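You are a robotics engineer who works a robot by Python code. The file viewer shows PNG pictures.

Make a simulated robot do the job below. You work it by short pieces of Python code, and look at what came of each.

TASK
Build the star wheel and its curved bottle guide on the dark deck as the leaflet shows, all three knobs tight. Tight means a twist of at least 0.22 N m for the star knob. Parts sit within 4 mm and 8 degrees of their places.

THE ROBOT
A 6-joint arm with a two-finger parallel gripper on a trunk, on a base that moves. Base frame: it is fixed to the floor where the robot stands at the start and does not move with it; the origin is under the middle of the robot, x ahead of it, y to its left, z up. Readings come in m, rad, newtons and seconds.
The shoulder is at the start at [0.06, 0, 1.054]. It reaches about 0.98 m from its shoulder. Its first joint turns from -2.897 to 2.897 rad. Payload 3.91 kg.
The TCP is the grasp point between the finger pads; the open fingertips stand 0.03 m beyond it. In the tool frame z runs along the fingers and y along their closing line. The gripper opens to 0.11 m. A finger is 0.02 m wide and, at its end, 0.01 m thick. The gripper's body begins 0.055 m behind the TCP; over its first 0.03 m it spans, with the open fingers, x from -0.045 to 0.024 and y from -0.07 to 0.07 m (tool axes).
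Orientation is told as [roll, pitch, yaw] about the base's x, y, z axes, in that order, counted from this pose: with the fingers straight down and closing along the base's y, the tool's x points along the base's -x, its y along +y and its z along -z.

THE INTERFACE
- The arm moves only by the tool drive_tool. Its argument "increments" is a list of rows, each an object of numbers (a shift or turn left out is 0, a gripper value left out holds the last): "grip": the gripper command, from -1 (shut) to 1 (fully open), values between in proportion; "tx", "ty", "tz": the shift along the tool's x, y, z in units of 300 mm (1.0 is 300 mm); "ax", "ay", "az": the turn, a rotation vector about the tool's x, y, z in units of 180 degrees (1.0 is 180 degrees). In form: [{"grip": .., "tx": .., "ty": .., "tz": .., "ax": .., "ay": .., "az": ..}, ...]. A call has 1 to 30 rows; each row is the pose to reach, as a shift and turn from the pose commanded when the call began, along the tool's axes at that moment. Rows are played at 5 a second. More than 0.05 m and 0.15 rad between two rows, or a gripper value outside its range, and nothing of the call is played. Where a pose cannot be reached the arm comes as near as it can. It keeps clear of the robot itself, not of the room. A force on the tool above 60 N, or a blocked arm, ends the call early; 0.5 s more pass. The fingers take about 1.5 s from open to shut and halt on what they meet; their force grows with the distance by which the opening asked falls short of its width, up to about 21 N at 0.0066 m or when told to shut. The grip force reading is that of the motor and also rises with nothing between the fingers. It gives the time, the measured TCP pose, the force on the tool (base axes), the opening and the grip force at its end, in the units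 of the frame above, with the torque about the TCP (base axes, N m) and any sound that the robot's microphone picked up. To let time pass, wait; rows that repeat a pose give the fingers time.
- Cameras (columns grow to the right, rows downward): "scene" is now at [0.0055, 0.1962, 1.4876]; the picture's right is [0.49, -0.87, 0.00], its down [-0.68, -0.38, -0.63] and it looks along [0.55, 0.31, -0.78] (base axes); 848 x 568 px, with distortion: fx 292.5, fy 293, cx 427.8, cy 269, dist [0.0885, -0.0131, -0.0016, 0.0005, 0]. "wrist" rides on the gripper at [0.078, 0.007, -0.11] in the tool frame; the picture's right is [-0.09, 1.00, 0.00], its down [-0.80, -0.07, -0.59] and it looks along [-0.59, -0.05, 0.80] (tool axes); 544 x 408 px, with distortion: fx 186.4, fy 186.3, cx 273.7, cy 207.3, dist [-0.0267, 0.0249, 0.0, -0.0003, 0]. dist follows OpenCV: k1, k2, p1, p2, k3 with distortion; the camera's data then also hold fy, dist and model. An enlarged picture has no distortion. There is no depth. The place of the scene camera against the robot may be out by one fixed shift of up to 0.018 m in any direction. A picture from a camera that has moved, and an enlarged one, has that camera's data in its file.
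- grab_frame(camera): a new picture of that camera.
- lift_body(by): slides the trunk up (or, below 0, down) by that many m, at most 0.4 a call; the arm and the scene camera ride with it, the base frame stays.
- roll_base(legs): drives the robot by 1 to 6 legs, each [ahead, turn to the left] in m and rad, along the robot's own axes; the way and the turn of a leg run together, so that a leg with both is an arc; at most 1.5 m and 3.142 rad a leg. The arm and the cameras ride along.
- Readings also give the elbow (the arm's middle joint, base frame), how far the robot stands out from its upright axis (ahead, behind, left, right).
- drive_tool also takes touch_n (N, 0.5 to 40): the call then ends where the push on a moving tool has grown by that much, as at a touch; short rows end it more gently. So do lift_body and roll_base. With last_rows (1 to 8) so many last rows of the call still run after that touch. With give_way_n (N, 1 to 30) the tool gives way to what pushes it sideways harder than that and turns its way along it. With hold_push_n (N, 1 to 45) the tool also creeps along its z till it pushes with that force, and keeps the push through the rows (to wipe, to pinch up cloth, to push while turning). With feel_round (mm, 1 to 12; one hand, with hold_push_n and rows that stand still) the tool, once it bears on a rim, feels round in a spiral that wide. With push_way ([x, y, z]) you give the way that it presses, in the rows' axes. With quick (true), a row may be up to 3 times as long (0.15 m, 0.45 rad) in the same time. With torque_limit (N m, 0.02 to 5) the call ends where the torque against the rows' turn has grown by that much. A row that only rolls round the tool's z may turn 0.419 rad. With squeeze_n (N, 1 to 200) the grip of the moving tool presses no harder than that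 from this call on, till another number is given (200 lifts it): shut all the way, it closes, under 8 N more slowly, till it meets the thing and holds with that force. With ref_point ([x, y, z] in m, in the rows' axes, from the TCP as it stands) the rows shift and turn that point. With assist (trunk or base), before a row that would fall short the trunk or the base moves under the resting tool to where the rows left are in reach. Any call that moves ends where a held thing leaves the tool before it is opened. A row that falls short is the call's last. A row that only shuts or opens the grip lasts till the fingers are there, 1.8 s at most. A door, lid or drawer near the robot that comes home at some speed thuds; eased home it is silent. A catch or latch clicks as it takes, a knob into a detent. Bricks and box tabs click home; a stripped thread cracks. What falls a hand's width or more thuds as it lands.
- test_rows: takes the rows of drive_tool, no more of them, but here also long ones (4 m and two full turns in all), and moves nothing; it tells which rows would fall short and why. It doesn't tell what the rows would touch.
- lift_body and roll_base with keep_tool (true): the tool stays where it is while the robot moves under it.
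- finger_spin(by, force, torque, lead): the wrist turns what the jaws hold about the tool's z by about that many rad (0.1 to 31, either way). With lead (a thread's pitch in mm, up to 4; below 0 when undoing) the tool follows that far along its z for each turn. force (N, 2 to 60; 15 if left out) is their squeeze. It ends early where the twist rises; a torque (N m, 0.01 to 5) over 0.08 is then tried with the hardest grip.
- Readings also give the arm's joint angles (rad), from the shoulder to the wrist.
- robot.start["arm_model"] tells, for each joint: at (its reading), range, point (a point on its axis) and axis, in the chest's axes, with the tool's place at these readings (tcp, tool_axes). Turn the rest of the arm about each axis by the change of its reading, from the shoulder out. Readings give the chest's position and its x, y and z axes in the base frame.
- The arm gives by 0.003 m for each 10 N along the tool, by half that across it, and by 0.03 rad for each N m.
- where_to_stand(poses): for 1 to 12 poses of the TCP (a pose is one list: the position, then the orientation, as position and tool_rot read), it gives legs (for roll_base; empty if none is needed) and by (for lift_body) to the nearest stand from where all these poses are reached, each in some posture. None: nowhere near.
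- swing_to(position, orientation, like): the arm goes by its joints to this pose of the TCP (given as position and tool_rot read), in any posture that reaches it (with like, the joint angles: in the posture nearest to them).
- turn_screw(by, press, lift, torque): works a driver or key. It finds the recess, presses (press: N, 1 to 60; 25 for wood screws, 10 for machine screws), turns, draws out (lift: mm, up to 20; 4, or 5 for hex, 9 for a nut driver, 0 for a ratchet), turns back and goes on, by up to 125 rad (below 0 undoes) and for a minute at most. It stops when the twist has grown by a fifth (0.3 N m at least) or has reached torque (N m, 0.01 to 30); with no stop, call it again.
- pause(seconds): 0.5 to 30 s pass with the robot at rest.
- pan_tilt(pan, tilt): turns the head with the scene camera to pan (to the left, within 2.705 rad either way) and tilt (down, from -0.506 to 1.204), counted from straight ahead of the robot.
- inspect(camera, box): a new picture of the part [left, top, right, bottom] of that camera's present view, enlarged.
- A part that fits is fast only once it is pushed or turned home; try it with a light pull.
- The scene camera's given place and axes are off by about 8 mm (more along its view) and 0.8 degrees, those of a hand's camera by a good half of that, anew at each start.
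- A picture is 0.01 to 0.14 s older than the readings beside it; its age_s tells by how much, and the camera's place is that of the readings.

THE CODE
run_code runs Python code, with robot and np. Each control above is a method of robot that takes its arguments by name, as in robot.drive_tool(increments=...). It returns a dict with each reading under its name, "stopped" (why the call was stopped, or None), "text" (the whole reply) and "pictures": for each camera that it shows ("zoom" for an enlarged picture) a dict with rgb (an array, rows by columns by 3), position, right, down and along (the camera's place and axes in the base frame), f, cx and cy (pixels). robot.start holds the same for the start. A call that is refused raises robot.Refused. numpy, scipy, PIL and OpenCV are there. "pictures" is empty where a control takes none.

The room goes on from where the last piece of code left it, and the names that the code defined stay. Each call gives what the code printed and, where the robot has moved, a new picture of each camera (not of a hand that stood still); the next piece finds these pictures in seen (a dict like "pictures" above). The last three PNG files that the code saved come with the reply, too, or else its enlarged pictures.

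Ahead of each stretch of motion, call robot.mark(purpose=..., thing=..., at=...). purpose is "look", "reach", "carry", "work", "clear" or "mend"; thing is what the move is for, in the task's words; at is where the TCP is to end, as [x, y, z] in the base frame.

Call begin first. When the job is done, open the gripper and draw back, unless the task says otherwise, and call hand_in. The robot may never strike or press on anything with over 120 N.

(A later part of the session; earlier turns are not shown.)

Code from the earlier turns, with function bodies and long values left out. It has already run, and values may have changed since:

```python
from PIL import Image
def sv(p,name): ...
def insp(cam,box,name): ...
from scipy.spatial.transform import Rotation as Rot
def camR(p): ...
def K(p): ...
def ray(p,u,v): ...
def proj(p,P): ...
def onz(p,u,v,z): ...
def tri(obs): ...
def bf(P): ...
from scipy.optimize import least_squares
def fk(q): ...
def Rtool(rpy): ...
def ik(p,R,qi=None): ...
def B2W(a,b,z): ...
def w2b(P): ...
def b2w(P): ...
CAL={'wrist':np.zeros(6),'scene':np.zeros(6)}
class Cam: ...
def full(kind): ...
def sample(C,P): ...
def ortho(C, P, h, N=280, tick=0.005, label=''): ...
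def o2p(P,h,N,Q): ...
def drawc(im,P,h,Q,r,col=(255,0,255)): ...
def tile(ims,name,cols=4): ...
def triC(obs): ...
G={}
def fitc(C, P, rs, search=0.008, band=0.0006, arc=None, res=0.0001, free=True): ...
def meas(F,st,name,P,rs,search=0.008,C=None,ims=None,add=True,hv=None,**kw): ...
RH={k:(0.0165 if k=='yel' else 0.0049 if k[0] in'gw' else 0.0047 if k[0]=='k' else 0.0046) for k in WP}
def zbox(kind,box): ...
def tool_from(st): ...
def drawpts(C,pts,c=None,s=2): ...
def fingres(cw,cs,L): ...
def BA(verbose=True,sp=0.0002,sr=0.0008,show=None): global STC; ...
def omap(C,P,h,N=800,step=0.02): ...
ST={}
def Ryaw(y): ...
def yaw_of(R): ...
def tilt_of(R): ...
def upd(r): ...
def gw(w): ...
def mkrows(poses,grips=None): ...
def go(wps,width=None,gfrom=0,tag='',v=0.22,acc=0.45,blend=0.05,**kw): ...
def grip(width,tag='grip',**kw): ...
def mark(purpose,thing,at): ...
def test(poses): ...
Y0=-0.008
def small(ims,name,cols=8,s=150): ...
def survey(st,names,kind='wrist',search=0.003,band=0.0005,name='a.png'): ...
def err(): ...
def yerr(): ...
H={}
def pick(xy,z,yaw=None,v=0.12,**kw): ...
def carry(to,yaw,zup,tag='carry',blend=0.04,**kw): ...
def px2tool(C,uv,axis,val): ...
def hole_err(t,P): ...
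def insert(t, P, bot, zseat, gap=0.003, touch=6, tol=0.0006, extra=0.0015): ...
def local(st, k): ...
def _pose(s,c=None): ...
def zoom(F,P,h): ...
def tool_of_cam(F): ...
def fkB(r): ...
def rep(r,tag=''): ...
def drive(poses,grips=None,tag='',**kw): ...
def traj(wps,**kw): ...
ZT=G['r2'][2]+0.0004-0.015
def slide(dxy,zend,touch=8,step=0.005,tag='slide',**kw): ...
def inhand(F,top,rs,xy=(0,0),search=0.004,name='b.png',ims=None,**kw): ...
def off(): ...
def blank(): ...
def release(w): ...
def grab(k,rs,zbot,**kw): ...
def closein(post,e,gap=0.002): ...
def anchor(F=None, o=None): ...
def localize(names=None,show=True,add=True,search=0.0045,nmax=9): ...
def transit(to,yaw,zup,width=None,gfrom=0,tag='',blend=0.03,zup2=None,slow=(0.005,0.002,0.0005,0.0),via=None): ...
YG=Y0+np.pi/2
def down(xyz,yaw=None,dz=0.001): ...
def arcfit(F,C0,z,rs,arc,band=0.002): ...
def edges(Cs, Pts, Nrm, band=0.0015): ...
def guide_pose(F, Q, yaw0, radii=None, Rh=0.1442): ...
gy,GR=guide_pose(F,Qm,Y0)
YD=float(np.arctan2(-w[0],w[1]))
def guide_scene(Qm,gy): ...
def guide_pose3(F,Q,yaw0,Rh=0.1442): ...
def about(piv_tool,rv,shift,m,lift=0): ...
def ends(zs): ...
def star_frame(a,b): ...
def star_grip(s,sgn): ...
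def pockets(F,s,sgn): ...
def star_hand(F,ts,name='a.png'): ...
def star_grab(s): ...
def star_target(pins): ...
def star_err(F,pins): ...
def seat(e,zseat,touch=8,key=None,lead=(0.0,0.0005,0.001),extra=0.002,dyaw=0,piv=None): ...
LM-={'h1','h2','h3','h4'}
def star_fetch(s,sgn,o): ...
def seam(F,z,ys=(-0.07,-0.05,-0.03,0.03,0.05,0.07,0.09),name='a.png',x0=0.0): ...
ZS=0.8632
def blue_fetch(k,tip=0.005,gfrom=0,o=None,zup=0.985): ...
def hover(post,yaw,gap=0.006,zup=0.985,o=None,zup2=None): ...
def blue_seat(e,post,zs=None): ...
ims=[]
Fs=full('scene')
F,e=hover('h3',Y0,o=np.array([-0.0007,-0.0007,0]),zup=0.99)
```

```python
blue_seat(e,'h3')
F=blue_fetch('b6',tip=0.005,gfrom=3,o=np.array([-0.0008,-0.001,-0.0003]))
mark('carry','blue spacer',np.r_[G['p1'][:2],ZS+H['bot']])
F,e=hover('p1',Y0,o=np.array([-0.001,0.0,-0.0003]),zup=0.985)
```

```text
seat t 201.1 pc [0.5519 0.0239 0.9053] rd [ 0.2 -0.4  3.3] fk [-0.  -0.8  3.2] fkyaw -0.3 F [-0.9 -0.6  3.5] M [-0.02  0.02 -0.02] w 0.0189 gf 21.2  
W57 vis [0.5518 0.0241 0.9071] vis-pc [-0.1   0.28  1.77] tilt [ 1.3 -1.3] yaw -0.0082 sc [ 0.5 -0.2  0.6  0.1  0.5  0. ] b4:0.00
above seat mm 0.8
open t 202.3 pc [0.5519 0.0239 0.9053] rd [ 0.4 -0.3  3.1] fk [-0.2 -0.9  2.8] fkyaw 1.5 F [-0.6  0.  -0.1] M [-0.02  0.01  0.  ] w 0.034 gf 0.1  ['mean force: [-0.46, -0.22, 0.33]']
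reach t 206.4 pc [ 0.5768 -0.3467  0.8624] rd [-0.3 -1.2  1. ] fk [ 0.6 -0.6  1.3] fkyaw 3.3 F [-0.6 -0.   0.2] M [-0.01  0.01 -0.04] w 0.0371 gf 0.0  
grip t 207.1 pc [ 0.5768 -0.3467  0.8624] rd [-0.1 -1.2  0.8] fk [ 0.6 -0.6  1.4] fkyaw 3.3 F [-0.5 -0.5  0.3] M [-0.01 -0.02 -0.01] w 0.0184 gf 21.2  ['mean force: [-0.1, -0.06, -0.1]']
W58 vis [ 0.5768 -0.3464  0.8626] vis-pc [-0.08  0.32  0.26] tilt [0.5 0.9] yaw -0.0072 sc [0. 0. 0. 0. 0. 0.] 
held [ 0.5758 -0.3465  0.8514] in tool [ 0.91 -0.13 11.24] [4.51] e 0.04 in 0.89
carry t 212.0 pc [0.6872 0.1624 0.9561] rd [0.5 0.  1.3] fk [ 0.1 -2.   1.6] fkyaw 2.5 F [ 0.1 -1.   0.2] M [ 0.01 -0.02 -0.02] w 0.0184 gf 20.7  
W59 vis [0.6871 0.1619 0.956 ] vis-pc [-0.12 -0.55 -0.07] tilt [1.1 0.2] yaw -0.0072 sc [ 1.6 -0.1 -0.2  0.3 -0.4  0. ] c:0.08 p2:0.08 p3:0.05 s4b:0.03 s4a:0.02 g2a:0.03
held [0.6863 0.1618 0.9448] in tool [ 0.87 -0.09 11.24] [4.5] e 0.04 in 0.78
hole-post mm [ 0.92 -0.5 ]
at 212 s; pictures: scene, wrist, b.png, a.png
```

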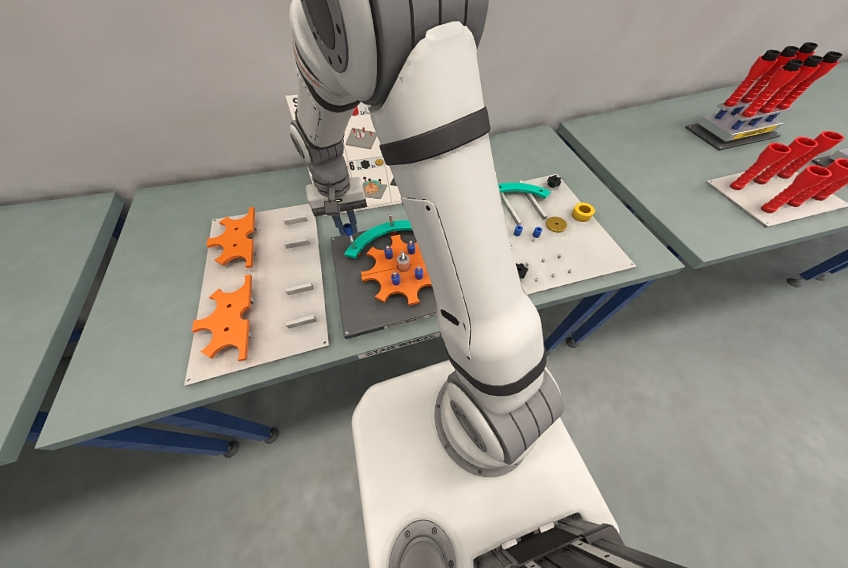

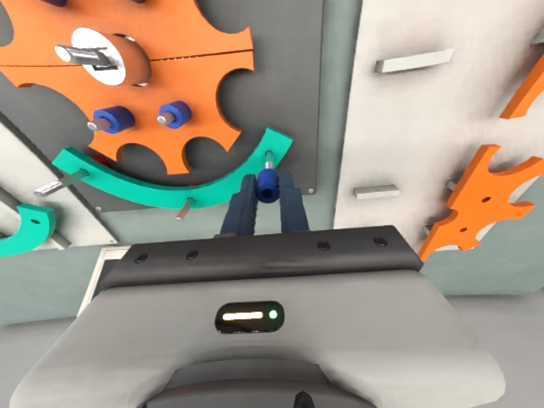

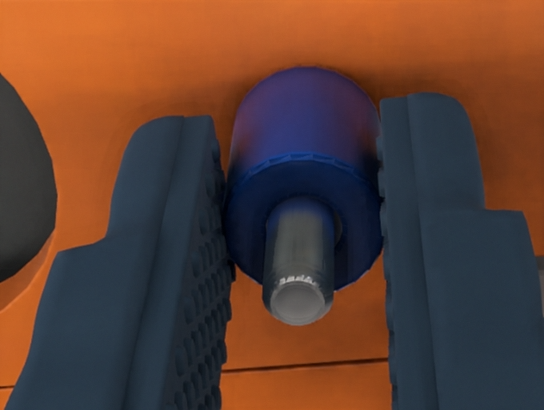

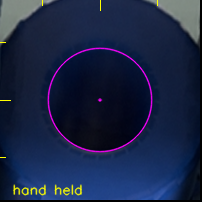

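```python
def scene_fix(refs=('c','p1','p3','s2a','s4b','s2b','g2a','g2b')):
    Fs=full('scene');obs=[]
    for k in refs:
        if k not in LM: continue
        C=zoom(Fs,G[k],0.01);Q,rr,e_,inl=fitc(C,G[k],[RH[k]],0.0015,band=0.0004)
        if inl>0.8 and abs(rr[0]-RH[k])<0.00012: obs.append((k,C,C.proj(Q)[0]))
    f=lambda x:np.concatenate([x/np.r_[[0.0004]*3,[0.0006]*3]]+[(C.proj(G[k],CAL['scene']+x)[0]-uv)/0.3 for k,C,uv in obs])
    s=least_squares(f,np.zeros(6),x_scale=1e-3,loss='soft_l1');Fs.sc=s.x;print('scene fix',[o[0] for o in obs],s.fun[6:].round(1));return Fs
def stereo(F,Fs,Q,rs=(0.00453,)):
    ims=[];Cw=zoom(F,Q,0.014);Cs=zoom(Fs,Q,0.014)
    Qw=meas(F,'w','held',Q,rs,search=0.001,C=Cw,ims=ims,add=False);Qs=meas(Fs,'s','held',Q,rs,search=0.0015,C=Cs,ims=ims,add=False)
    X,r_=triC([(Cw,Cw.proj(Qw)[0]),(Cs,Cs.proj(Qs)[0])]);print('stereo',X,'minus guess',((X-Q)*1e3).round(2),r_*1e3);tile(ims,'a.png');return X
Fs=scene_fix();Q=ST['pv']+ST['Rv']@H['t'];X=stereo(F,Fs,Q)
Image.fromarray(zoom(Fs,Q-[0,0,0.02],0.03).rgb).save('b.png')
```

```text
scene fix ['c', 's2a', 's4b', 's2b', 'g2b'] [ 0.   0.6 -0.1 -0.1  0.5 -0.  -0.1  0.  -0.6 -0.5]
w held   [0.6862 0.1618 0.9448] d [-0.03  0.02] r [4.49] e 0.05 in 0.84
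s held   [0.6867 0.1618 0.9448] d [0.4  0.02] r [4.57] e 0.04 in 0.63
stereo [0.6858 0.1618 0.9456] minus guess [-0.49  0.02  0.83] [0.0885 0.0885]
at 212 s; pictures: a.png, b.png
```

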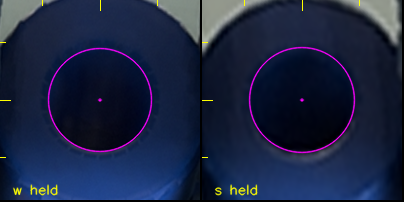

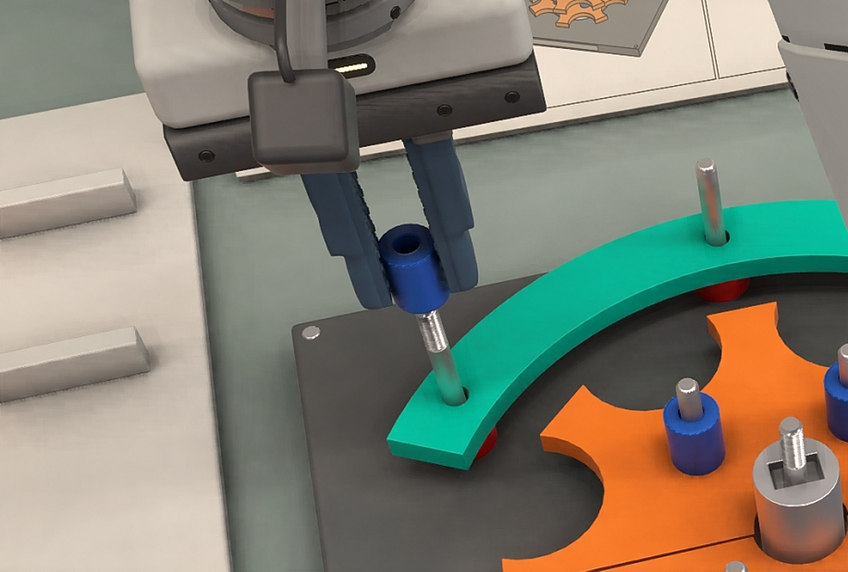

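```python
H['top']-=0.0004;H['bot']-=0.0004
Q,H['t']=inhand(F,H['top'],H['rs'],xy=H['t'][:2],search=0.001)
def to_step(post,e,gap=0.004):
    p=ST['pc'].copy();R=ST['Rc'].copy();xy=p[:2]-e;ze=0.8952+gap+H['bot']-off()[2]
    r=drive([(np.r_[xy,z],R) for z in np.r_[p[2]-0.001,np.linspace(p[2]-0.003,ze,5)]],tag='to step',touch_n=8)
    F=localize();Q=ST['pv']+ST['Rv']@np.r_[H['t'][:2],H['bot']];e=(Q-G[post])[:2];print('hole-post mm',(e*1e3).round(2));return F,e
F,e=to_step('p1',np.array([0.0009,-0.0004]))
F,h=seat(e*0.8,ZS+0.0004,touch=10,lead=(0.0005,0.002),extra=0.001)
Image.fromarray(zoom(F,np.r_[G['p1'][:2],ST['pv'][2]-H['top']],0.025).rgb).save('b.png')
```

```text
held [0.686  0.1619 0.9452] in tool [ 1.16 -0.05 10.84] [4.46] e 0.04 in 0.89
to step t 213.6 pc [0.6863 0.1628 0.9344] rd [-0.9 -2.6  3. ] fk [ 0.1 -2.2  2.7] fkyaw -0.6 F [ 0.7 -0.2 -0.1] M [ 0.02 -0.01 -0.03] w 0.0184 gf 21.0  
W60 vis [0.6855 0.162  0.9353] vis-pc [-0.81 -0.88  0.9 ] tilt [ 1.4 -1. ] yaw -0.0074 sc [-0.7 -0.3 -0.1  0.3  0.3 -0.1] c:0.04 p2:0.06 p3:0.07 s4b:0.06 s4a:0.02 g2a:0.06
hole-post mm [-0.93 -0.35]
seat t 215.0 pc [0.6871 0.1631 0.9317] rd [ 1.  -1.1  0.2] fk [ 0.3 -1.2 -0.2] fkyaw 1.4 F [-0.6  0.   1.3] M [ 0.02  0.01 -0.04] w 0.0184 gf 20.9 stopped in row 5: the force on the tool changed by as much as was asked; the commanded pose now lies on the row's line, as far along as the tool got 
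W61 vis [0.6871 0.1629 0.9301] vis-pc [ 0.01 -0.22 -1.6 ] tilt [1.4 0. ] yaw -0.0074 sc [-0.1 -0.9  0.1 -1.1 -0.5 -0.9] p2:0.06 s4b:0.05 s4a:0.06 g2a:0.02
above seat mm 31.4
at 215 s; pictures: scene, wrist, a.png, b.png
```

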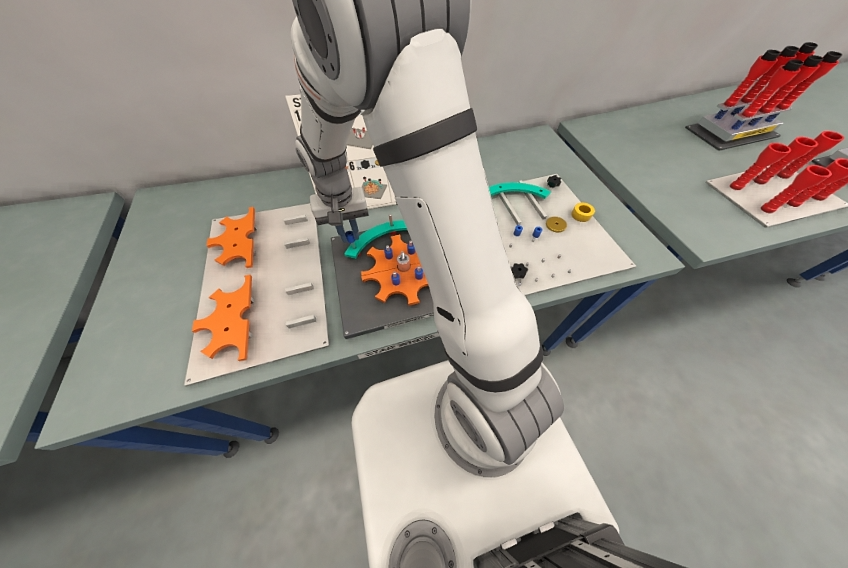

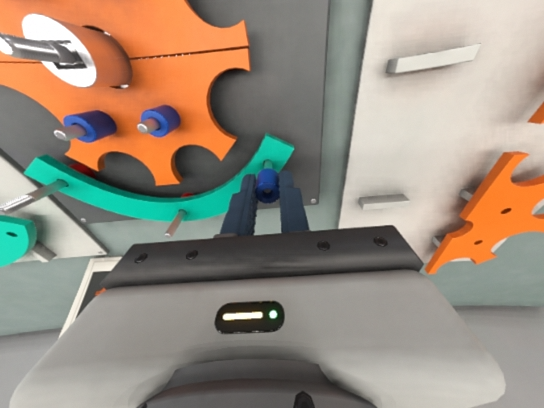

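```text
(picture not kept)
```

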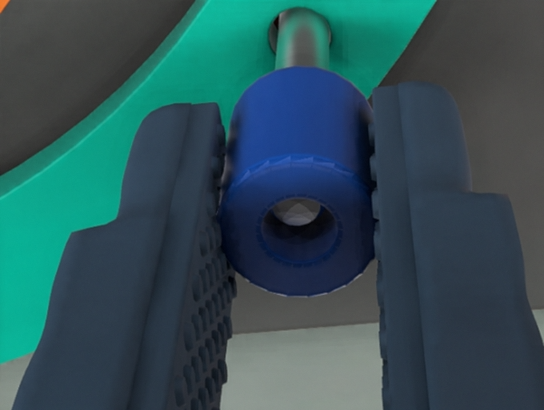

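```python
def sweep(post,over=0.0008):
    e=(ST['pv']+ST['Rv']@np.r_[H['t'][:2],H['bot']]-G[post])[:2];u=e/np.linalg.norm(e);print('off',e*1e3)
    p=ST['pc'].copy();R=ST['Rc'].copy();z=min(p[2],ST['pv'][2])-0.0015;tot=e+over*u
    rows=[(np.r_[p[:2]-tot*s,z],R) for s in (0.3,0.6,1.0,1.0)]+[(np.r_[p[:2]-tot,z-0.001],R),(np.r_[p[:2]-e-0.3*over*u,z-0.003],R)]
    z0=ST['pv'][2];r=drive(rows,tag='sweep');F=localize();print('sank mm',(z0-ST['pv'][2])*1e3);return F,z0-ST['pv'][2]
mark('work','blue spacer',np.r_[G['p1'][:2],ZS+H['bot']])
F,d=sweep('p1')
if d>0.002:
    F,h=seat(np.zeros(2),ZS+0.0004,touch=10,lead=(0.003,),extra=0.001)
Image.fromarray(zoom(F,np.r_[G['p1'][:2],ST['pv'][2]-H['top']],0.025).rgb).save('b.png')
```

```text
off [0.6029 0.5884]
sweep t 216.7 pc [0.6863 0.1624 0.9256] rd [-1.8 -1.5 -0.2] fk [-0.  -1.2 -0.5] fkyaw 1.9 F [ 2.4 -0.7  0.8] M [ 0.02 -0.04  0.01] w 0.0183 gf 21.0  
W62 vis [0.6855 0.1625 0.9243] vis-pc [-0.78  0.11 -1.34] tilt [ 1.5 -3.2] yaw -0.0076 sc [ 0.4  0.2 -0.5 -0.6  0.5  0.6] p1:0.02 s4b:0.02 s4a:0.02
sank mm 5.838669019280429
seat t 218.3 pc [0.6863 0.1624 0.8991] rd [ 0.1 -0.8  1.7] fk [-0.3 -1.8  1.4] fkyaw 1.4 F [0.8 2.8 6.3] M [ 0.02 -0.05 -0.03] w 0.0182 gf 21.7  
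W63 vis [0.6855 0.162  0.899 ] vis-pc [-0.84 -0.32 -0.06] tilt [ 2.  -2.5] yaw -0.0070 sc [ 1.5  0.3  0.6 -0.1 -0.1  0.3] p1:0.02 s4a:0.01
above seat mm 0.3
at 218 s; pictures: scene, wrist, a.png, b.png
```

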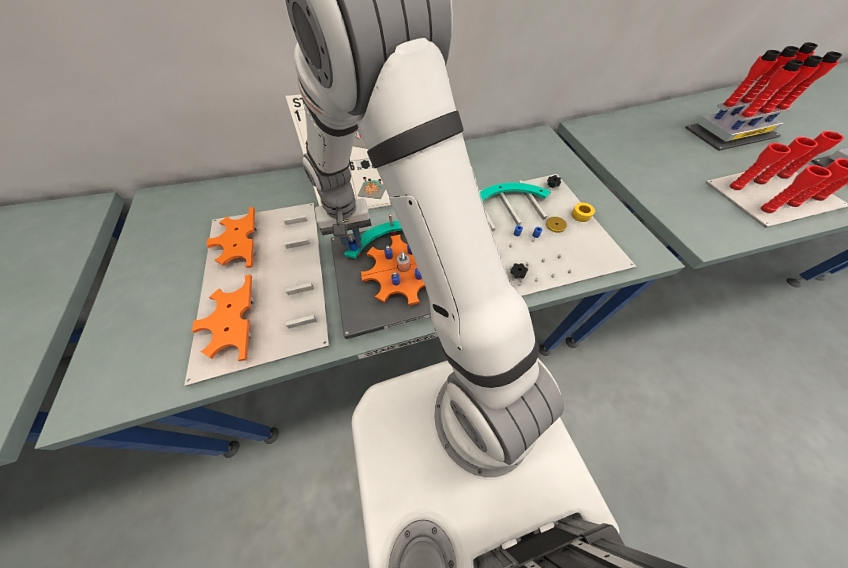

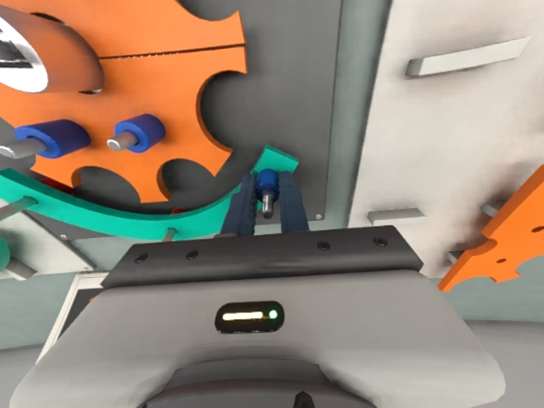

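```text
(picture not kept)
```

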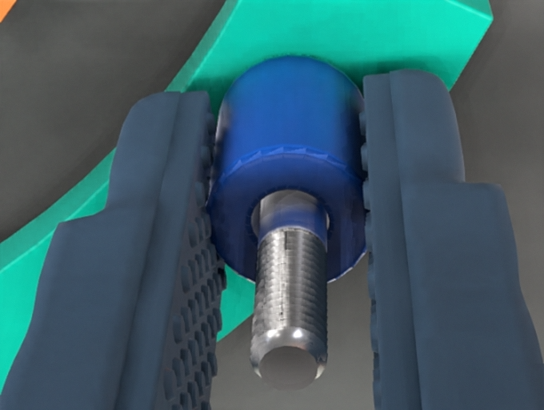

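```python
mark('clear','blue spacer',ST['pc']+[0,0,0.07]);release(0.034)
LM|={'g2c'};RH['g2c']=0.00484
F=blue_fetch('b5',tip=0.005,gfrom=3,o=np.array([-0.0005,-0.0005,0]))
mark('carry','blue spacer',np.r_[G['p3'][:2],ZS+H['bot']])
F,e=hover('p3',Y0,o=np.array([-0.0005,-0.0005,0]),zup=0.985)
```

```text
open t 219.5 pc [0.6863 0.1624 0.8991] rd [ 0.3 -0.8  1.4] fk [ 0.4 -0.9  1.6] fkyaw 3.0 F [-0.1 -0.2 -0.5] M [-0.01 -0.01 -0.01] w 0.0342 gf 0.1  ['mean force: [-0.06, -0.01, 0.58]']
reach t 224.1 pc [ 0.6174 -0.3364  0.8621] rd [ 0.4 -3.4 -0.6] fk [ 0.9 -2.4  0.1] fkyaw 2.8 F [-0.5  0.5 -0.1] M [ 0.03 -0.03 -0.01] w 0.0371 gf 0.1  
grip t 224.8 pc [ 0.6174 -0.3364  0.8621] rd [ 1.2 -2.8  0.1] fk [ 0.7 -2.3  0.7] fkyaw 0.8 F [ 0.3  0.1 -0.7] M [ 0.    0.   -0.03] w 0.018 gf 21.2  ['mean force: [0.21, 0.38, -0.07]']
W64 vis [ 0.6176 -0.3382  0.8614] vis-pc [ 0.15 -1.84 -0.65] tilt [ 0.  -0.3] yaw -0.0078 sc [-0.7  1.3  0.2 -0.3 -0.2  0.1] b4:0.01
held [ 0.617  -0.3383  0.8513] in tool [ 0.64 -0.1  10.06] [4.52] e 0.04 in 0.94
carry t 228.5 pc [ 0.6851 -0.058   0.9547] rd [-0.1 -1.8  0. ] fk [-1.2 -2.6 -0.2] fkyaw 1.9 F [-0.  -0.4 -0.2] M [-0.01 -0.    0.  ] w 0.018 gf 20.4  
W65 vis [ 0.6842 -0.0595  0.9532] vis-pc [-0.94 -1.51 -1.43] tilt [-0.5  1.5] yaw -0.0077 sc [ 0.7 -0.3  0.6  0.2 -0.9 -0.9] p2:0.05 g2a:0.05 b4:0.12 g2c:0.08
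held [ 0.6835 -0.0595  0.9432] in tool [ 0.66 -0.02 10.06] [4.44] e 0.06 in 0.81
hole-post mm [-0.48 -0.94]
at 229 s; pictures: scene, wrist, a.png
```

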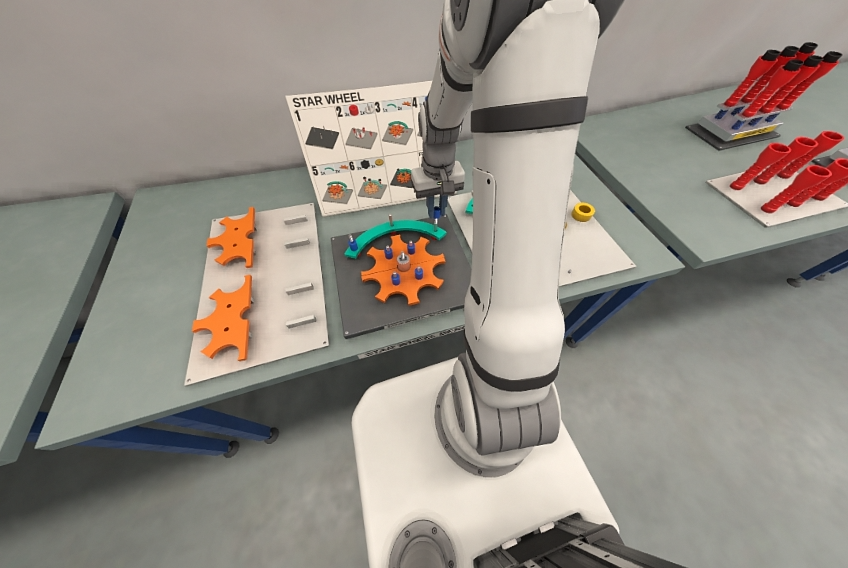

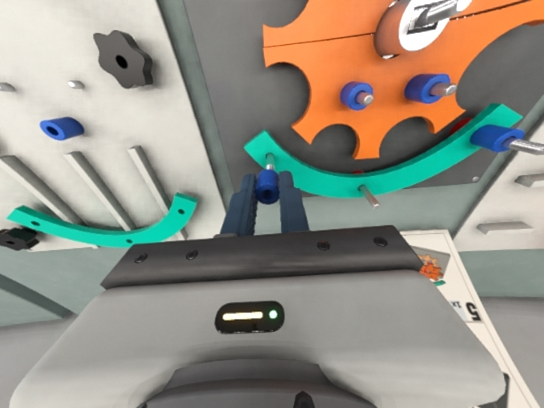

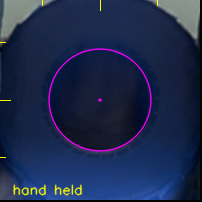

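```python
F,h=seat(np.array([-0.0003,-0.0007]),ZS+0.0004,touch=9,lead=(0.001,0.003),extra=0.001)
if 0.027<h<0.035:
    F,d=sweep('p3')
    if d>0.002: F,h=seat(np.zeros(2),ZS+0.0004,touch=10,lead=(0.003,),extra=0.001)
Image.fromarray(zoom(F,np.r_[G['p3'][:2],ST['pv'][2]-H['top']],0.025).rgb).save('b.png')
if abs(h)<0.003:
    mark('clear','blue spacer',ST['pc']+[0,0,0.07]);release(0.034)
    F=blue_fetch('b4',tip=0.005,gfrom=3,o=np.array([0.0,-0.0015,-0.0005]))
    mark('carry','blue spacer',np.r_[G['p2'][:2],ZS+H['bot']])
    F,e=hover('p2',Y0,o=np.array([-0.0007,-0.001,-0.0005]),zup=0.985)
```

```text
seat t 230.7 pc [ 0.6854 -0.0573  0.9298] rd [ 0.4 -1.4 -0.3] fk [-0.1 -0.8  0.3] fkyaw 2.3 F [-1.  -3.2  0.9] M [-0.11  0.08 -0.01] w 0.0179 gf 21.1 stopped in row 9: the force on the tool changed by as much as was asked; the commanded pose now lies on the row's line, as far along as the tool got 
W66 vis [ 0.6852 -0.0577  0.9286] vis-pc [-0.22 -0.45 -1.16] tilt [-1.6  1.5] yaw -0.0080 sc [-1.6  0.  -0.3 -0.1  0.7  0.1] p2:0.07 g2a:0.09 b4:0.07 g2c:0.07
above seat mm 30.7
off [0.503  0.7637]
sweep t 232.2 pc [ 0.6848 -0.0583  0.9241] rd [ 0.2 -1.8  0.7] fk [-0.2 -1.8  0.5] fkyaw 1.0 F [-0.6 -0.7 -1. ] M [ 0.    0.   -0.08] w 0.0179 gf 20.9  
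W67 vis [ 0.6847 -0.0589  0.923 ] vis-pc [-0.06 -0.65 -1.16] tilt [-1.6  0.5] yaw -0.0080 sc [-0.5 -0.7  0.2  0.1  0.3  0.4] p3:0.04 g2a:0.04 b4:0.02
sank mm 5.661320658297497
seat t 233.8 pc [ 0.6848 -0.0583  0.8981] rd [-1.1 -0.8  0.2] fk [-0.8 -0.8  0.8] fkyaw 3.1 F [ 3.8 -0.3  2.3] M [ 0.01 -0.06  0.02] w 0.018 gf 20.7  
W68 vis [ 0.6835 -0.0585  0.8985] vis-pc [-1.31 -0.21  0.37] tilt [-1.5 -0. ] yaw -0.0057 sc [-0.5  0.9 -0.1 -0.2 -0.1 -0. ] p3:0.01
above seat mm 0.5
open t 234.6 pc [ 0.6848 -0.0583  0.8981] rd [-0.8  0.4  1.5] fk [-1.5 -0.7  0.7] fkyaw 2.1 F [-0.2 -0.4  0.7] M [-0.01  0.02  0.01] w 0.0339 gf 0.0  ['mean force: [0.86, 0.84, 0.36]']
reach t 238.0 pc [ 0.6371 -0.2871  0.8626] rd [ 1.4 -0.6  1.9] fk [ 0.8 -0.4  0.6] fkyaw 2.7 F [ 0.3 -0.8  0. ] M [ 0.01 -0.01  0.01] w 0.0371 gf 0.1  
grip t 238.7 pc [ 0.6371 -0.2871  0.8626] rd [ 1.1 -0.3  0.2] fk [ 0.8 -0.5  1.5] fkyaw 2.7 F [ 0.2 -0.5  0. ] M [-0.05  0.03  0.  ] w 0.0179 gf 21.1  ['mean force: [-0.31, 0.1, -0.04]']
W69 vis [ 0.638  -0.2876  0.8646] vis-pc [ 0.86 -0.57  2.07] tilt [-1.   0.9] yaw -0.0074 sc [0. 0. 0. 0. 0. 0.] 
held [ 0.6393 -0.2879  0.8514] in tool [-1.32 -0.29 13.27] [4.61] e 0.04 in 0.88
carry t 242.8 pc [0.7358 0.0529 0.9484] rd [-0.2 -0.9  1. ] fk [-0.6 -1.7  0.5] fkyaw 3.8 F [-0.2  0.4 -0.3] M [-0.01 -0.03  0.02] w 0.0179 gf 21.6  
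W70 vis [0.735  0.0517 0.9475] vis-pc [-0.78 -1.16 -0.83] tilt [0.2 0.2] yaw -0.0072 sc [ 0.6 -0.1  1.2  0.3 -0.7  1.4] p1:0.00 p3:0.03 g2a:0.01 g2b:0.02
held [0.7363 0.0515 0.9342] in tool [-1.29 -0.2  13.27] [4.5] e 0.05 in 0.77
hole-post mm [-0.12 -0.06]
at 243 s; pictures: scene, wrist, b.png, a.png
```

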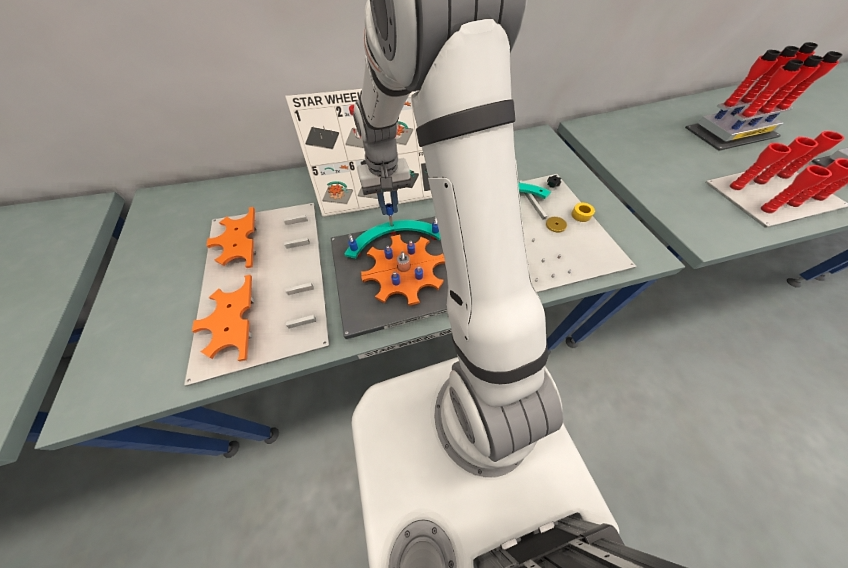

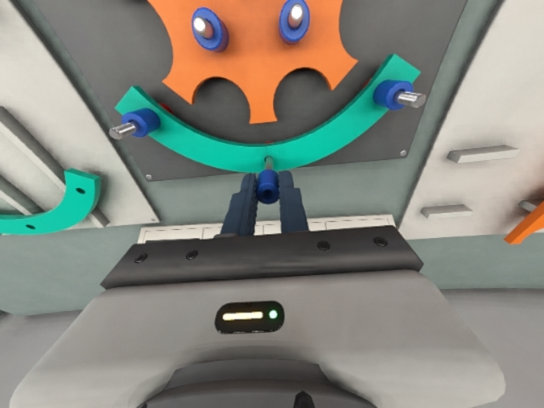

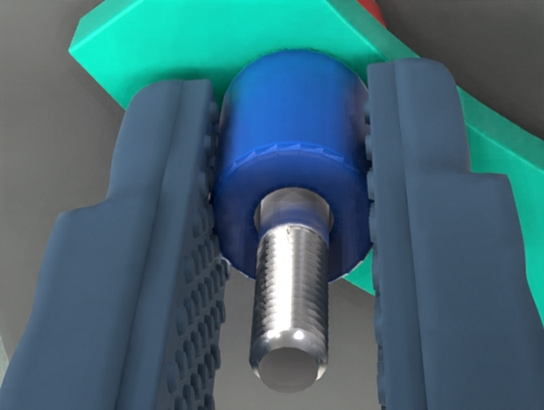

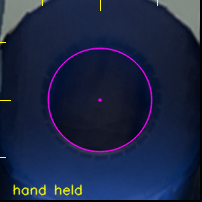

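```python
H['top']=0.0109;H['bot']=0.0109+0.0244
Q,H['t']=inhand(F,H['top'],H['rs'],xy=(0,0),search=0.002);e=(Q-G['p2'])[:2];print(e*1e3)
Fs=scene_fix();X=stereo(F,Fs,Q);print((X-G['p2'])*1e3)
```

```text
held [0.7347 0.0517 0.9366] in tool [ 0.27  0.   10.9 ] [4.43] e 0.05 in 0.74
[-1.6665  0.1529]
scene fix ['c', 'p1', 's2a', 's4b', 's2b'] [-0.7 -0.1 -0.  -0.1  0.   0.1  0.3 -0.   0.1  0.1]
w held   [0.7347 0.0517 0.9366] d [ 0. -0.] r [4.42] e 0.04 in 0.70
s held   [0.7349 0.0517 0.9366] d [ 0.13 -0.08] r [4.32] e 0.06 in 0.72
stereo [0.7345 0.0517 0.9369] minus guess [-0.19 -0.01  0.29] [0.0359 0.0359]
[-1.8527  0.1446 32.6349]
at 243 s; pictures: b.png, a.png
```

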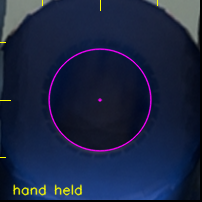

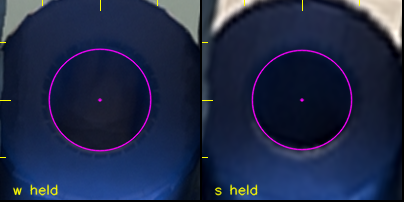

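```python
blue_seat(np.array([-0.0016,0.0001]),'p2',ZS+0.0004)
z=ZT+0.005+0.03;mark('reach','yellow ring',np.r_[G['yel'][:2],z])
transit(np.r_[G['yel'][:2],z]-np.array([0.0003,-0.001,0]),Y0,0.98,tag='reach',zup2=0.955,width=0.074,gfrom=3,slow=(0.003,0.0))
G['yel'][2]=0.8514;H['rs']=[0.0161];LM|={'wash'};RH['wash']=0.0049
F=grab('yel',H['rs'],ZT)
G['boss']=np.array([0.5924,0.0519,0.8964])
mark('carry','yellow ring',np.r_[G['boss'][:2],ZS+H['bot']])
LM-={'wash'}
F,e=hover('boss',Y0,o=np.array([-0.0007,-0.0007,-0.0003]),zup=0.985,gap=0.012)
```

```text
seat t 245.6 pc [0.7371 0.0528 0.8987] rd [ 0.5 -0.4  3. ] fk [ 0.5 -1.3  2.5] fkyaw 4.0 F [ 0.5 -0.   0.8] M [-0.01  0.02  0.01] w 0.0179 gf 20.9  
W71 vis [0.7366 0.052  0.8993] vis-pc [-0.44 -0.83  0.56] tilt [ 0.1 -0.3] yaw -0.0072 sc [-0.7 -2.   0.5  0.   0.2 -1.1] p1:0.02 p3:0.00 g2a:0.01
above seat mm 0.4
open t 246.3 pc [0.7371 0.0528 0.8987] rd [ 0.7 -0.3  2.8] fk [ 0.6 -1.3  2.4] fkyaw 4.0 F [0.1 0.3 0.1] M [-0.03 -0.03  0.02] w 0.034 gf 0.0  ['mean force: [-0.63, -0.21, 0.15]']
reach t 251.2 pc [ 0.648  -0.4953  0.8621] rd [ 0.2 -2.8  0.6] fk [-0.8 -1.9  0.6] fkyaw 2.2 F [0.  0.  0.8] M [ 0.02 -0.02 -0.02] w 0.0738 gf 0.0  
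grip t 252.3 pc [ 0.648  -0.4953  0.8621] rd [ 0.5 -2.9  0.9] fk [-0.4 -2.4  1.3] fkyaw 2.2 F [-0.4  0.6  0.6] M [-0.03 -0.02  0.02] w 0.0526 gf 20.3  ['mean force: [-0.11, 0.1, 0.17]']
W72 vis [ 0.6481 -0.4965  0.8618] vis-pc [ 0.14 -1.18 -0.3 ] tilt [0.4 0.4] yaw -0.0064 sc [0. 0. 0. 0. 0. 0.] 
held [ 0.649  -0.4965  0.8514] in tool [-0.91 -0.02 10.35] [16.01] e 0.07 in 0.82
carry t 257.4 pc [0.5922 0.0526 0.9434] rd [-1.1 -2.4  0.1] fk [-0.9 -2.5  0.4] fkyaw 1.5 F [ 0.5 -0.3 -0.3] M [-0.04  0.    0.02] w 0.0526 gf 20.7  
W73 vis [0.5905 0.0511 0.9421] vis-pc [-1.65 -1.55 -1.25] tilt [0.6 1.2] yaw -0.0066 sc [ 1.1  0.4 -0.4  0.6  1.  -0.9] c:0.04 s4a:0.01 g2c:0.01
held [0.5914 0.0511 0.9318] in tool [-0.92 -0.01 10.35] [16.] e 0.08 in 0.80
hole-post mm [-0.95 -0.83]
at 257 s; pictures: scene, wrist, b.png, a.png
```

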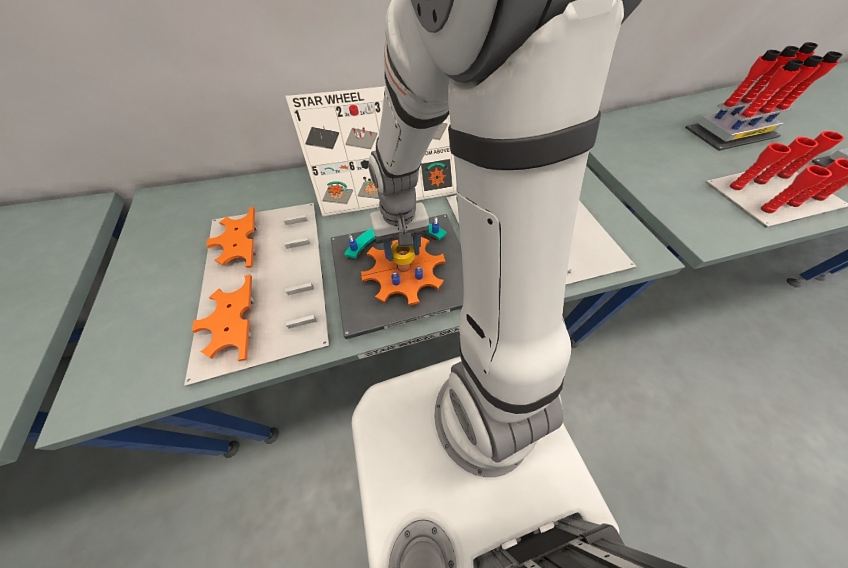

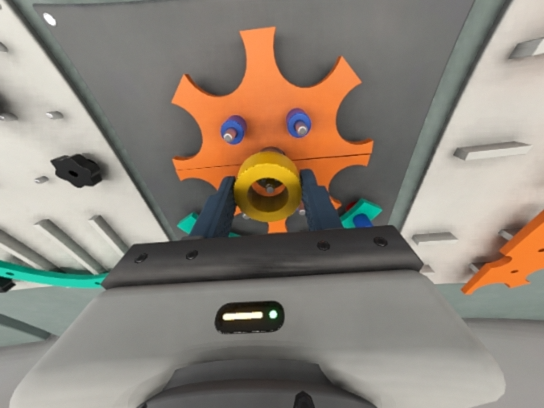

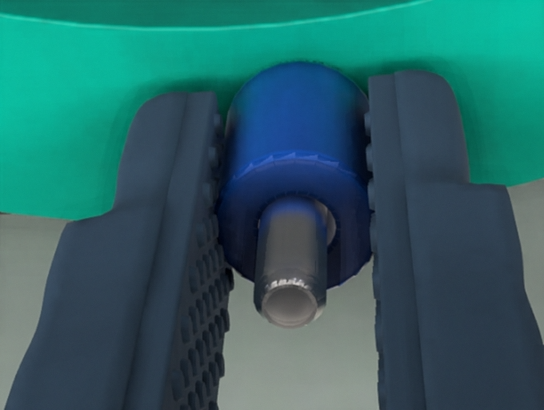

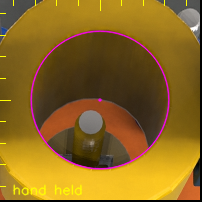

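```python
F,h=seat(e*0.8,ZS+0.0003,touch=8,lead=(0.001,0.003),extra=0.001)
Image.fromarray(zoom(F,np.r_[G['boss'][:2],ST['pv'][2]-H['top']],0.04).rgb).save('b.png')
```

```text
seat t 260.0 pc [0.593  0.0533 0.8985] rd [ 0.2 -1.   2.1] fk [-0.7 -1.8  1.4] fkyaw 2.3 F [-0.4 -1.6  4.5] M [ 0.01 -0.01  0.  ] w 0.0526 gf 20.5  
W74 vis [0.592  0.0528 0.899 ] vis-pc [-0.95 -0.46  0.51] tilt [-0.8  2.6] yaw -0.0063 sc [ 0.1  0.1 -0.  -0.   0.  -0. ] c:0.00
above seat mm 0.8
at 260 s; pictures: scene, wrist, a.png, b.png
```

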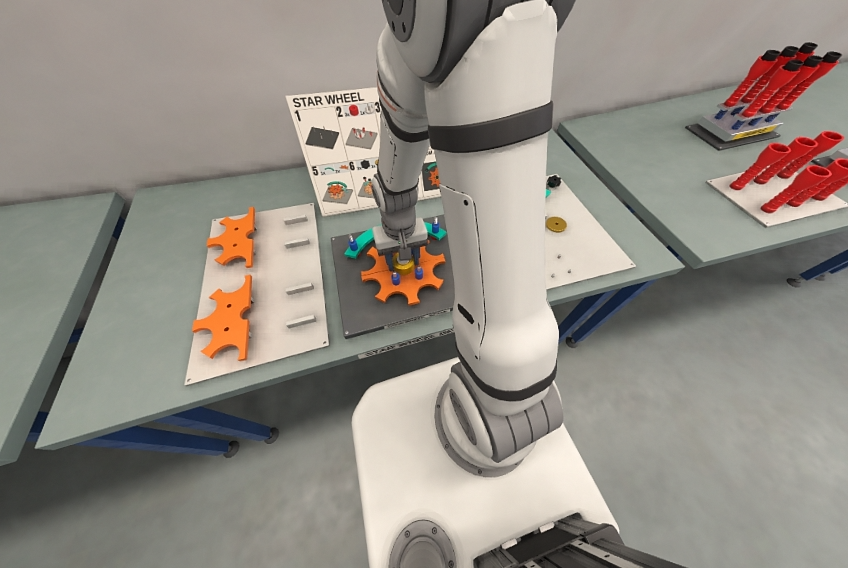

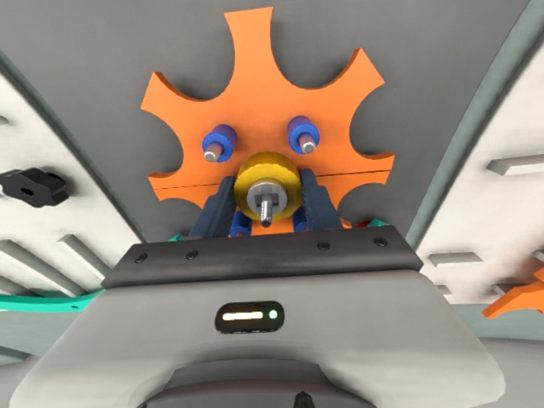

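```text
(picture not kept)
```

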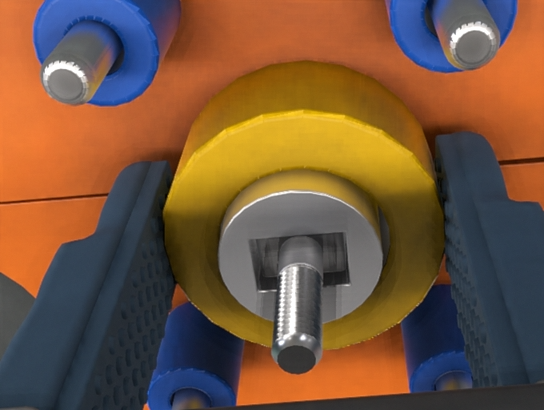

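```python
mark('clear','yellow ring',ST['pc']+[0,0,0.07]);release(0.066)
mark('reach','bottle guide',np.r_[G['g2b'][:2],0.872])
transit(np.r_[G['g2b'][:2],0.890]-np.array([-0.0005,-0.001,-0.001]),YG,0.985,tag='reach',zup2=0.965,width=0.05,gfrom=4)
F=localize()
ims=[];Qm=meas(F,'x','g2b',G['g2b'],0.00484,search=0.002,ims=ims,add=False);print(G['g2b'])
guide_pose(F,Qm,YD,GR);w=G['g2a']-G['g2c'];print(np.arctan2(-w[0],w[1]))
```

```text
open t 261.2 pc [0.593  0.0533 0.8985] rd [ 0.5 -1.   1.8] fk [-0.4 -1.7  1.1] fkyaw 2.2 F [0.8 0.1 0.3] M [ 0.01  0.01 -0.02] w 0.0656 gf 0.0  ['mean force: [-0.05, -0.09, 0.31]']
reach t 266.3 pc [ 0.8094 -0.3081  0.891 ] rd [ 0.3 -0.4  2.4] fk [-0.2 -0.8  0.2] fkyaw 6.0 F [ 0.  -0.3  0.2] M [-0.04 -0.   -0.01] w 0.0496 gf 0.0  
W75 vis [ 0.8085 -0.3082  0.8896] vis-pc [-0.92 -0.13 -1.42] tilt [-0.5 -3.3] yaw 1.5667 sc [ 1.5 -1.2 -0.1  0.3  0.4  0.1] g2b:0.02
x g2b    [ 0.8089 -0.3091  0.8502] d [-0.    0.01] r [4.87] e 0.04 in 1.00
[ 0.8089 -0.3091  0.8502]
guide heading -0.0080 radii [159.1889 129.4136] med res 0.041 80
-0.0067168238733283136
at 266 s; pictures: scene, wrist, a.png
```

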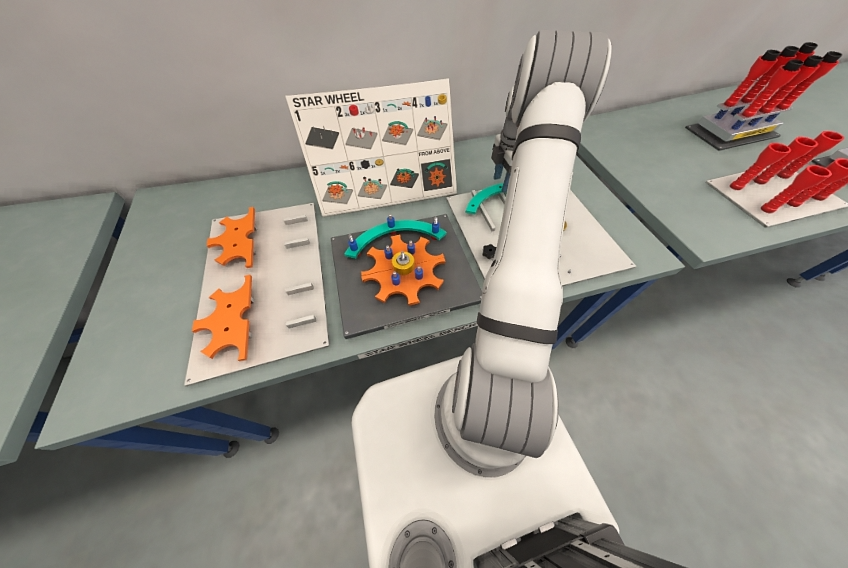

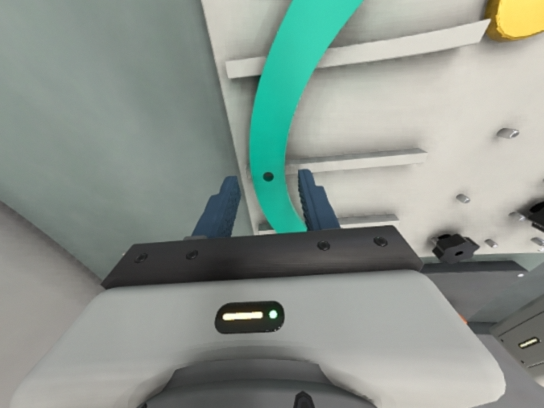

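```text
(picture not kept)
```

```python
def guide_depth(F,Q):
    y,rr=guide_pose(F,Q,YD);o,_=F.pose();dz=(o[2]-Q[2])*(1-(GR[0]-GR[1])/(rr[0]-rr[1]));print('guide is higher than assumed by mm %.2f'%(dz*1e3));return dz
dz=guide_depth(F,Qm);assert abs(dz)<0.002
down(np.r_[G['g2b'][:2],0.8722+dz*0.7],dz=0.0005)
H['rs']=[0.00484];LM-={'g2a','g2c','g2b'}
F=grab('g2b',H['rs'],G['g2b'][2]-0.010)
dz=guide_depth(F,ST['pv']+ST['Rv']@H['t']);H['top']-=dz;H['bot']-=dz
Qm,H['t']=inhand(F,H['top'],H['rs'],xy=H['t'][:2],search=0.002);gy,_=guide_pose(F,Qm,YD,GR)
mark('carry','bottle guide',np.r_[G['p2'][:2],0.8886+H['bot']])
F,e=hover('gtop',yaw_of(ST['Rc'])+YD-gy,gap=0.006,zup=0.98,o=np.array([-0.001,-0.001,-0.001]))
Qm=ST['pv']+ST['Rv']@H['t'];x=guide_pose3(F,Qm,YD)
def guide_scene(Qm,gy):
    Fs=scene_fix();ims=[]
    for k,p in (('a','p1'),('c','p3')):
        v=G[p]-G['p2'];v[2]=0;P=Qm+Rot.from_euler('z',gy-YD).apply(v)
        Q=meas(Fs,'x',k,P,0.00484,search=0.003,ims=ims,add=False);print('   wrist-predicted minus post',((P-G[p])*1e3).round(2),'scene',((Q-G[p])*1e3).round(2))
    small(ims,'b.png');Image.fromarray(zoom(Fs,Qm-[0.03,0,0],0.13).rgb).save('c.png')
guide_scene(Qm,x[2])
```

```text
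guide heading -0.0065 radii [159.061  129.3387] med res 0.036 80
guide is higher than assumed by mm -0.29
down t 267.3 pc [ 0.8098 -0.309   0.8739] rd [-0.2 -0.6  0.7] fk [ 0.  -1.8  0.5] fkyaw 3.9 F [-0.1  0.1 -0.2] M [-0.01 -0.02 -0.03] w 0.0496 gf 0.0  
grip t 268.1 pc [ 0.8098 -0.309   0.8739] rd [-0.2 -0.6  0.6] fk [-0.  -1.8  0.5] fkyaw 3.9 F [ 0.2 -0.2 -0.6] M [ 0.   -0.01  0.01] w 0.0309 gf 21.0  ['mean force: [0.0, -0.07, -0.09]']
W76 vis [ 0.8095 -0.3087  0.8735] vis-pc [-0.32  0.29 -0.37] tilt [-0.4  0.7] yaw 1.5670 sc [0. 0. 0. 0. 0. 0.] 
held [ 0.8102 -0.3077  0.8502] in tool [-1.05 -0.74 23.39] [4.93] e 0.04 in 0.96
guide heading 0.0019 radii [159.0978 129.122 ] med res 0.033 80
guide is higher than assumed by mm 0.88
held [ 0.8101 -0.3082  0.851 ] in tool [-0.48 -0.66 22.51] [4.89] e 0.04 in 0.92
guide heading -0.0032 radii [159.1912 129.4114] med res 0.041 80
carry t 272.2 pc [0.7367 0.0521 0.9537] rd [-1.9 -0.5  0.8] fk [-1.7 -1.2  0.5] fkyaw -1.9 F [-0.3  0.1 -1.3] M [-0.02  0.01  0.01] w 0.0306 gf 21.3  
W77 vis [0.7355 0.0513 0.9532] vis-pc [-1.2  -0.83 -0.52] tilt [-1.6 -1.2] yaw 1.5572 sc [ 1.  -0.1 -0.9  0.1  0.4  0. ] c:0.01
held [0.7362 0.0516 0.9307] in tool [-0.39 -0.65 22.51] [4.9] e 0.06 in 0.99
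hole-post mm [-0.18  0.05]
guide roll,pitch,yaw [-0.01    0.0061 -0.0104] shift [-0.18  0.   -0.05] med res 0.037
   p1 top [0.11 0.26] bottom [0.05 0.16] z bottom 0.9199
   p2 top [-0.37  0.05] bottom [-0.43 -0.05] z bottom 0.9207
   p3 top [-0.84  0.28] bottom [-0.9   0.18] z bottom 0.9221
scene fix ['s2a', 's4b', 's2b'] [-0.3 -0.  -0.1  0.5  0.4 -0.3]
x a      [0.6848 0.1628 0.9307] d [-0.8   0.21] r [4.81] e 0.04 in 0.90
   wrist-predicted minus post [ 0.29  0.26 16.48] scene [-0.51  0.47 16.48]
x c      [ 0.6825 -0.0577  0.9307] d [-0.87  0.64] r [4.72] e 0.06 in 0.71
   wrist-predicted minus post [-0.66  0.27 16.41] scene [-1.53  0.91 16.41]
at 272 s; pictures: scene, wrist, a.png, b.png, c.png
```

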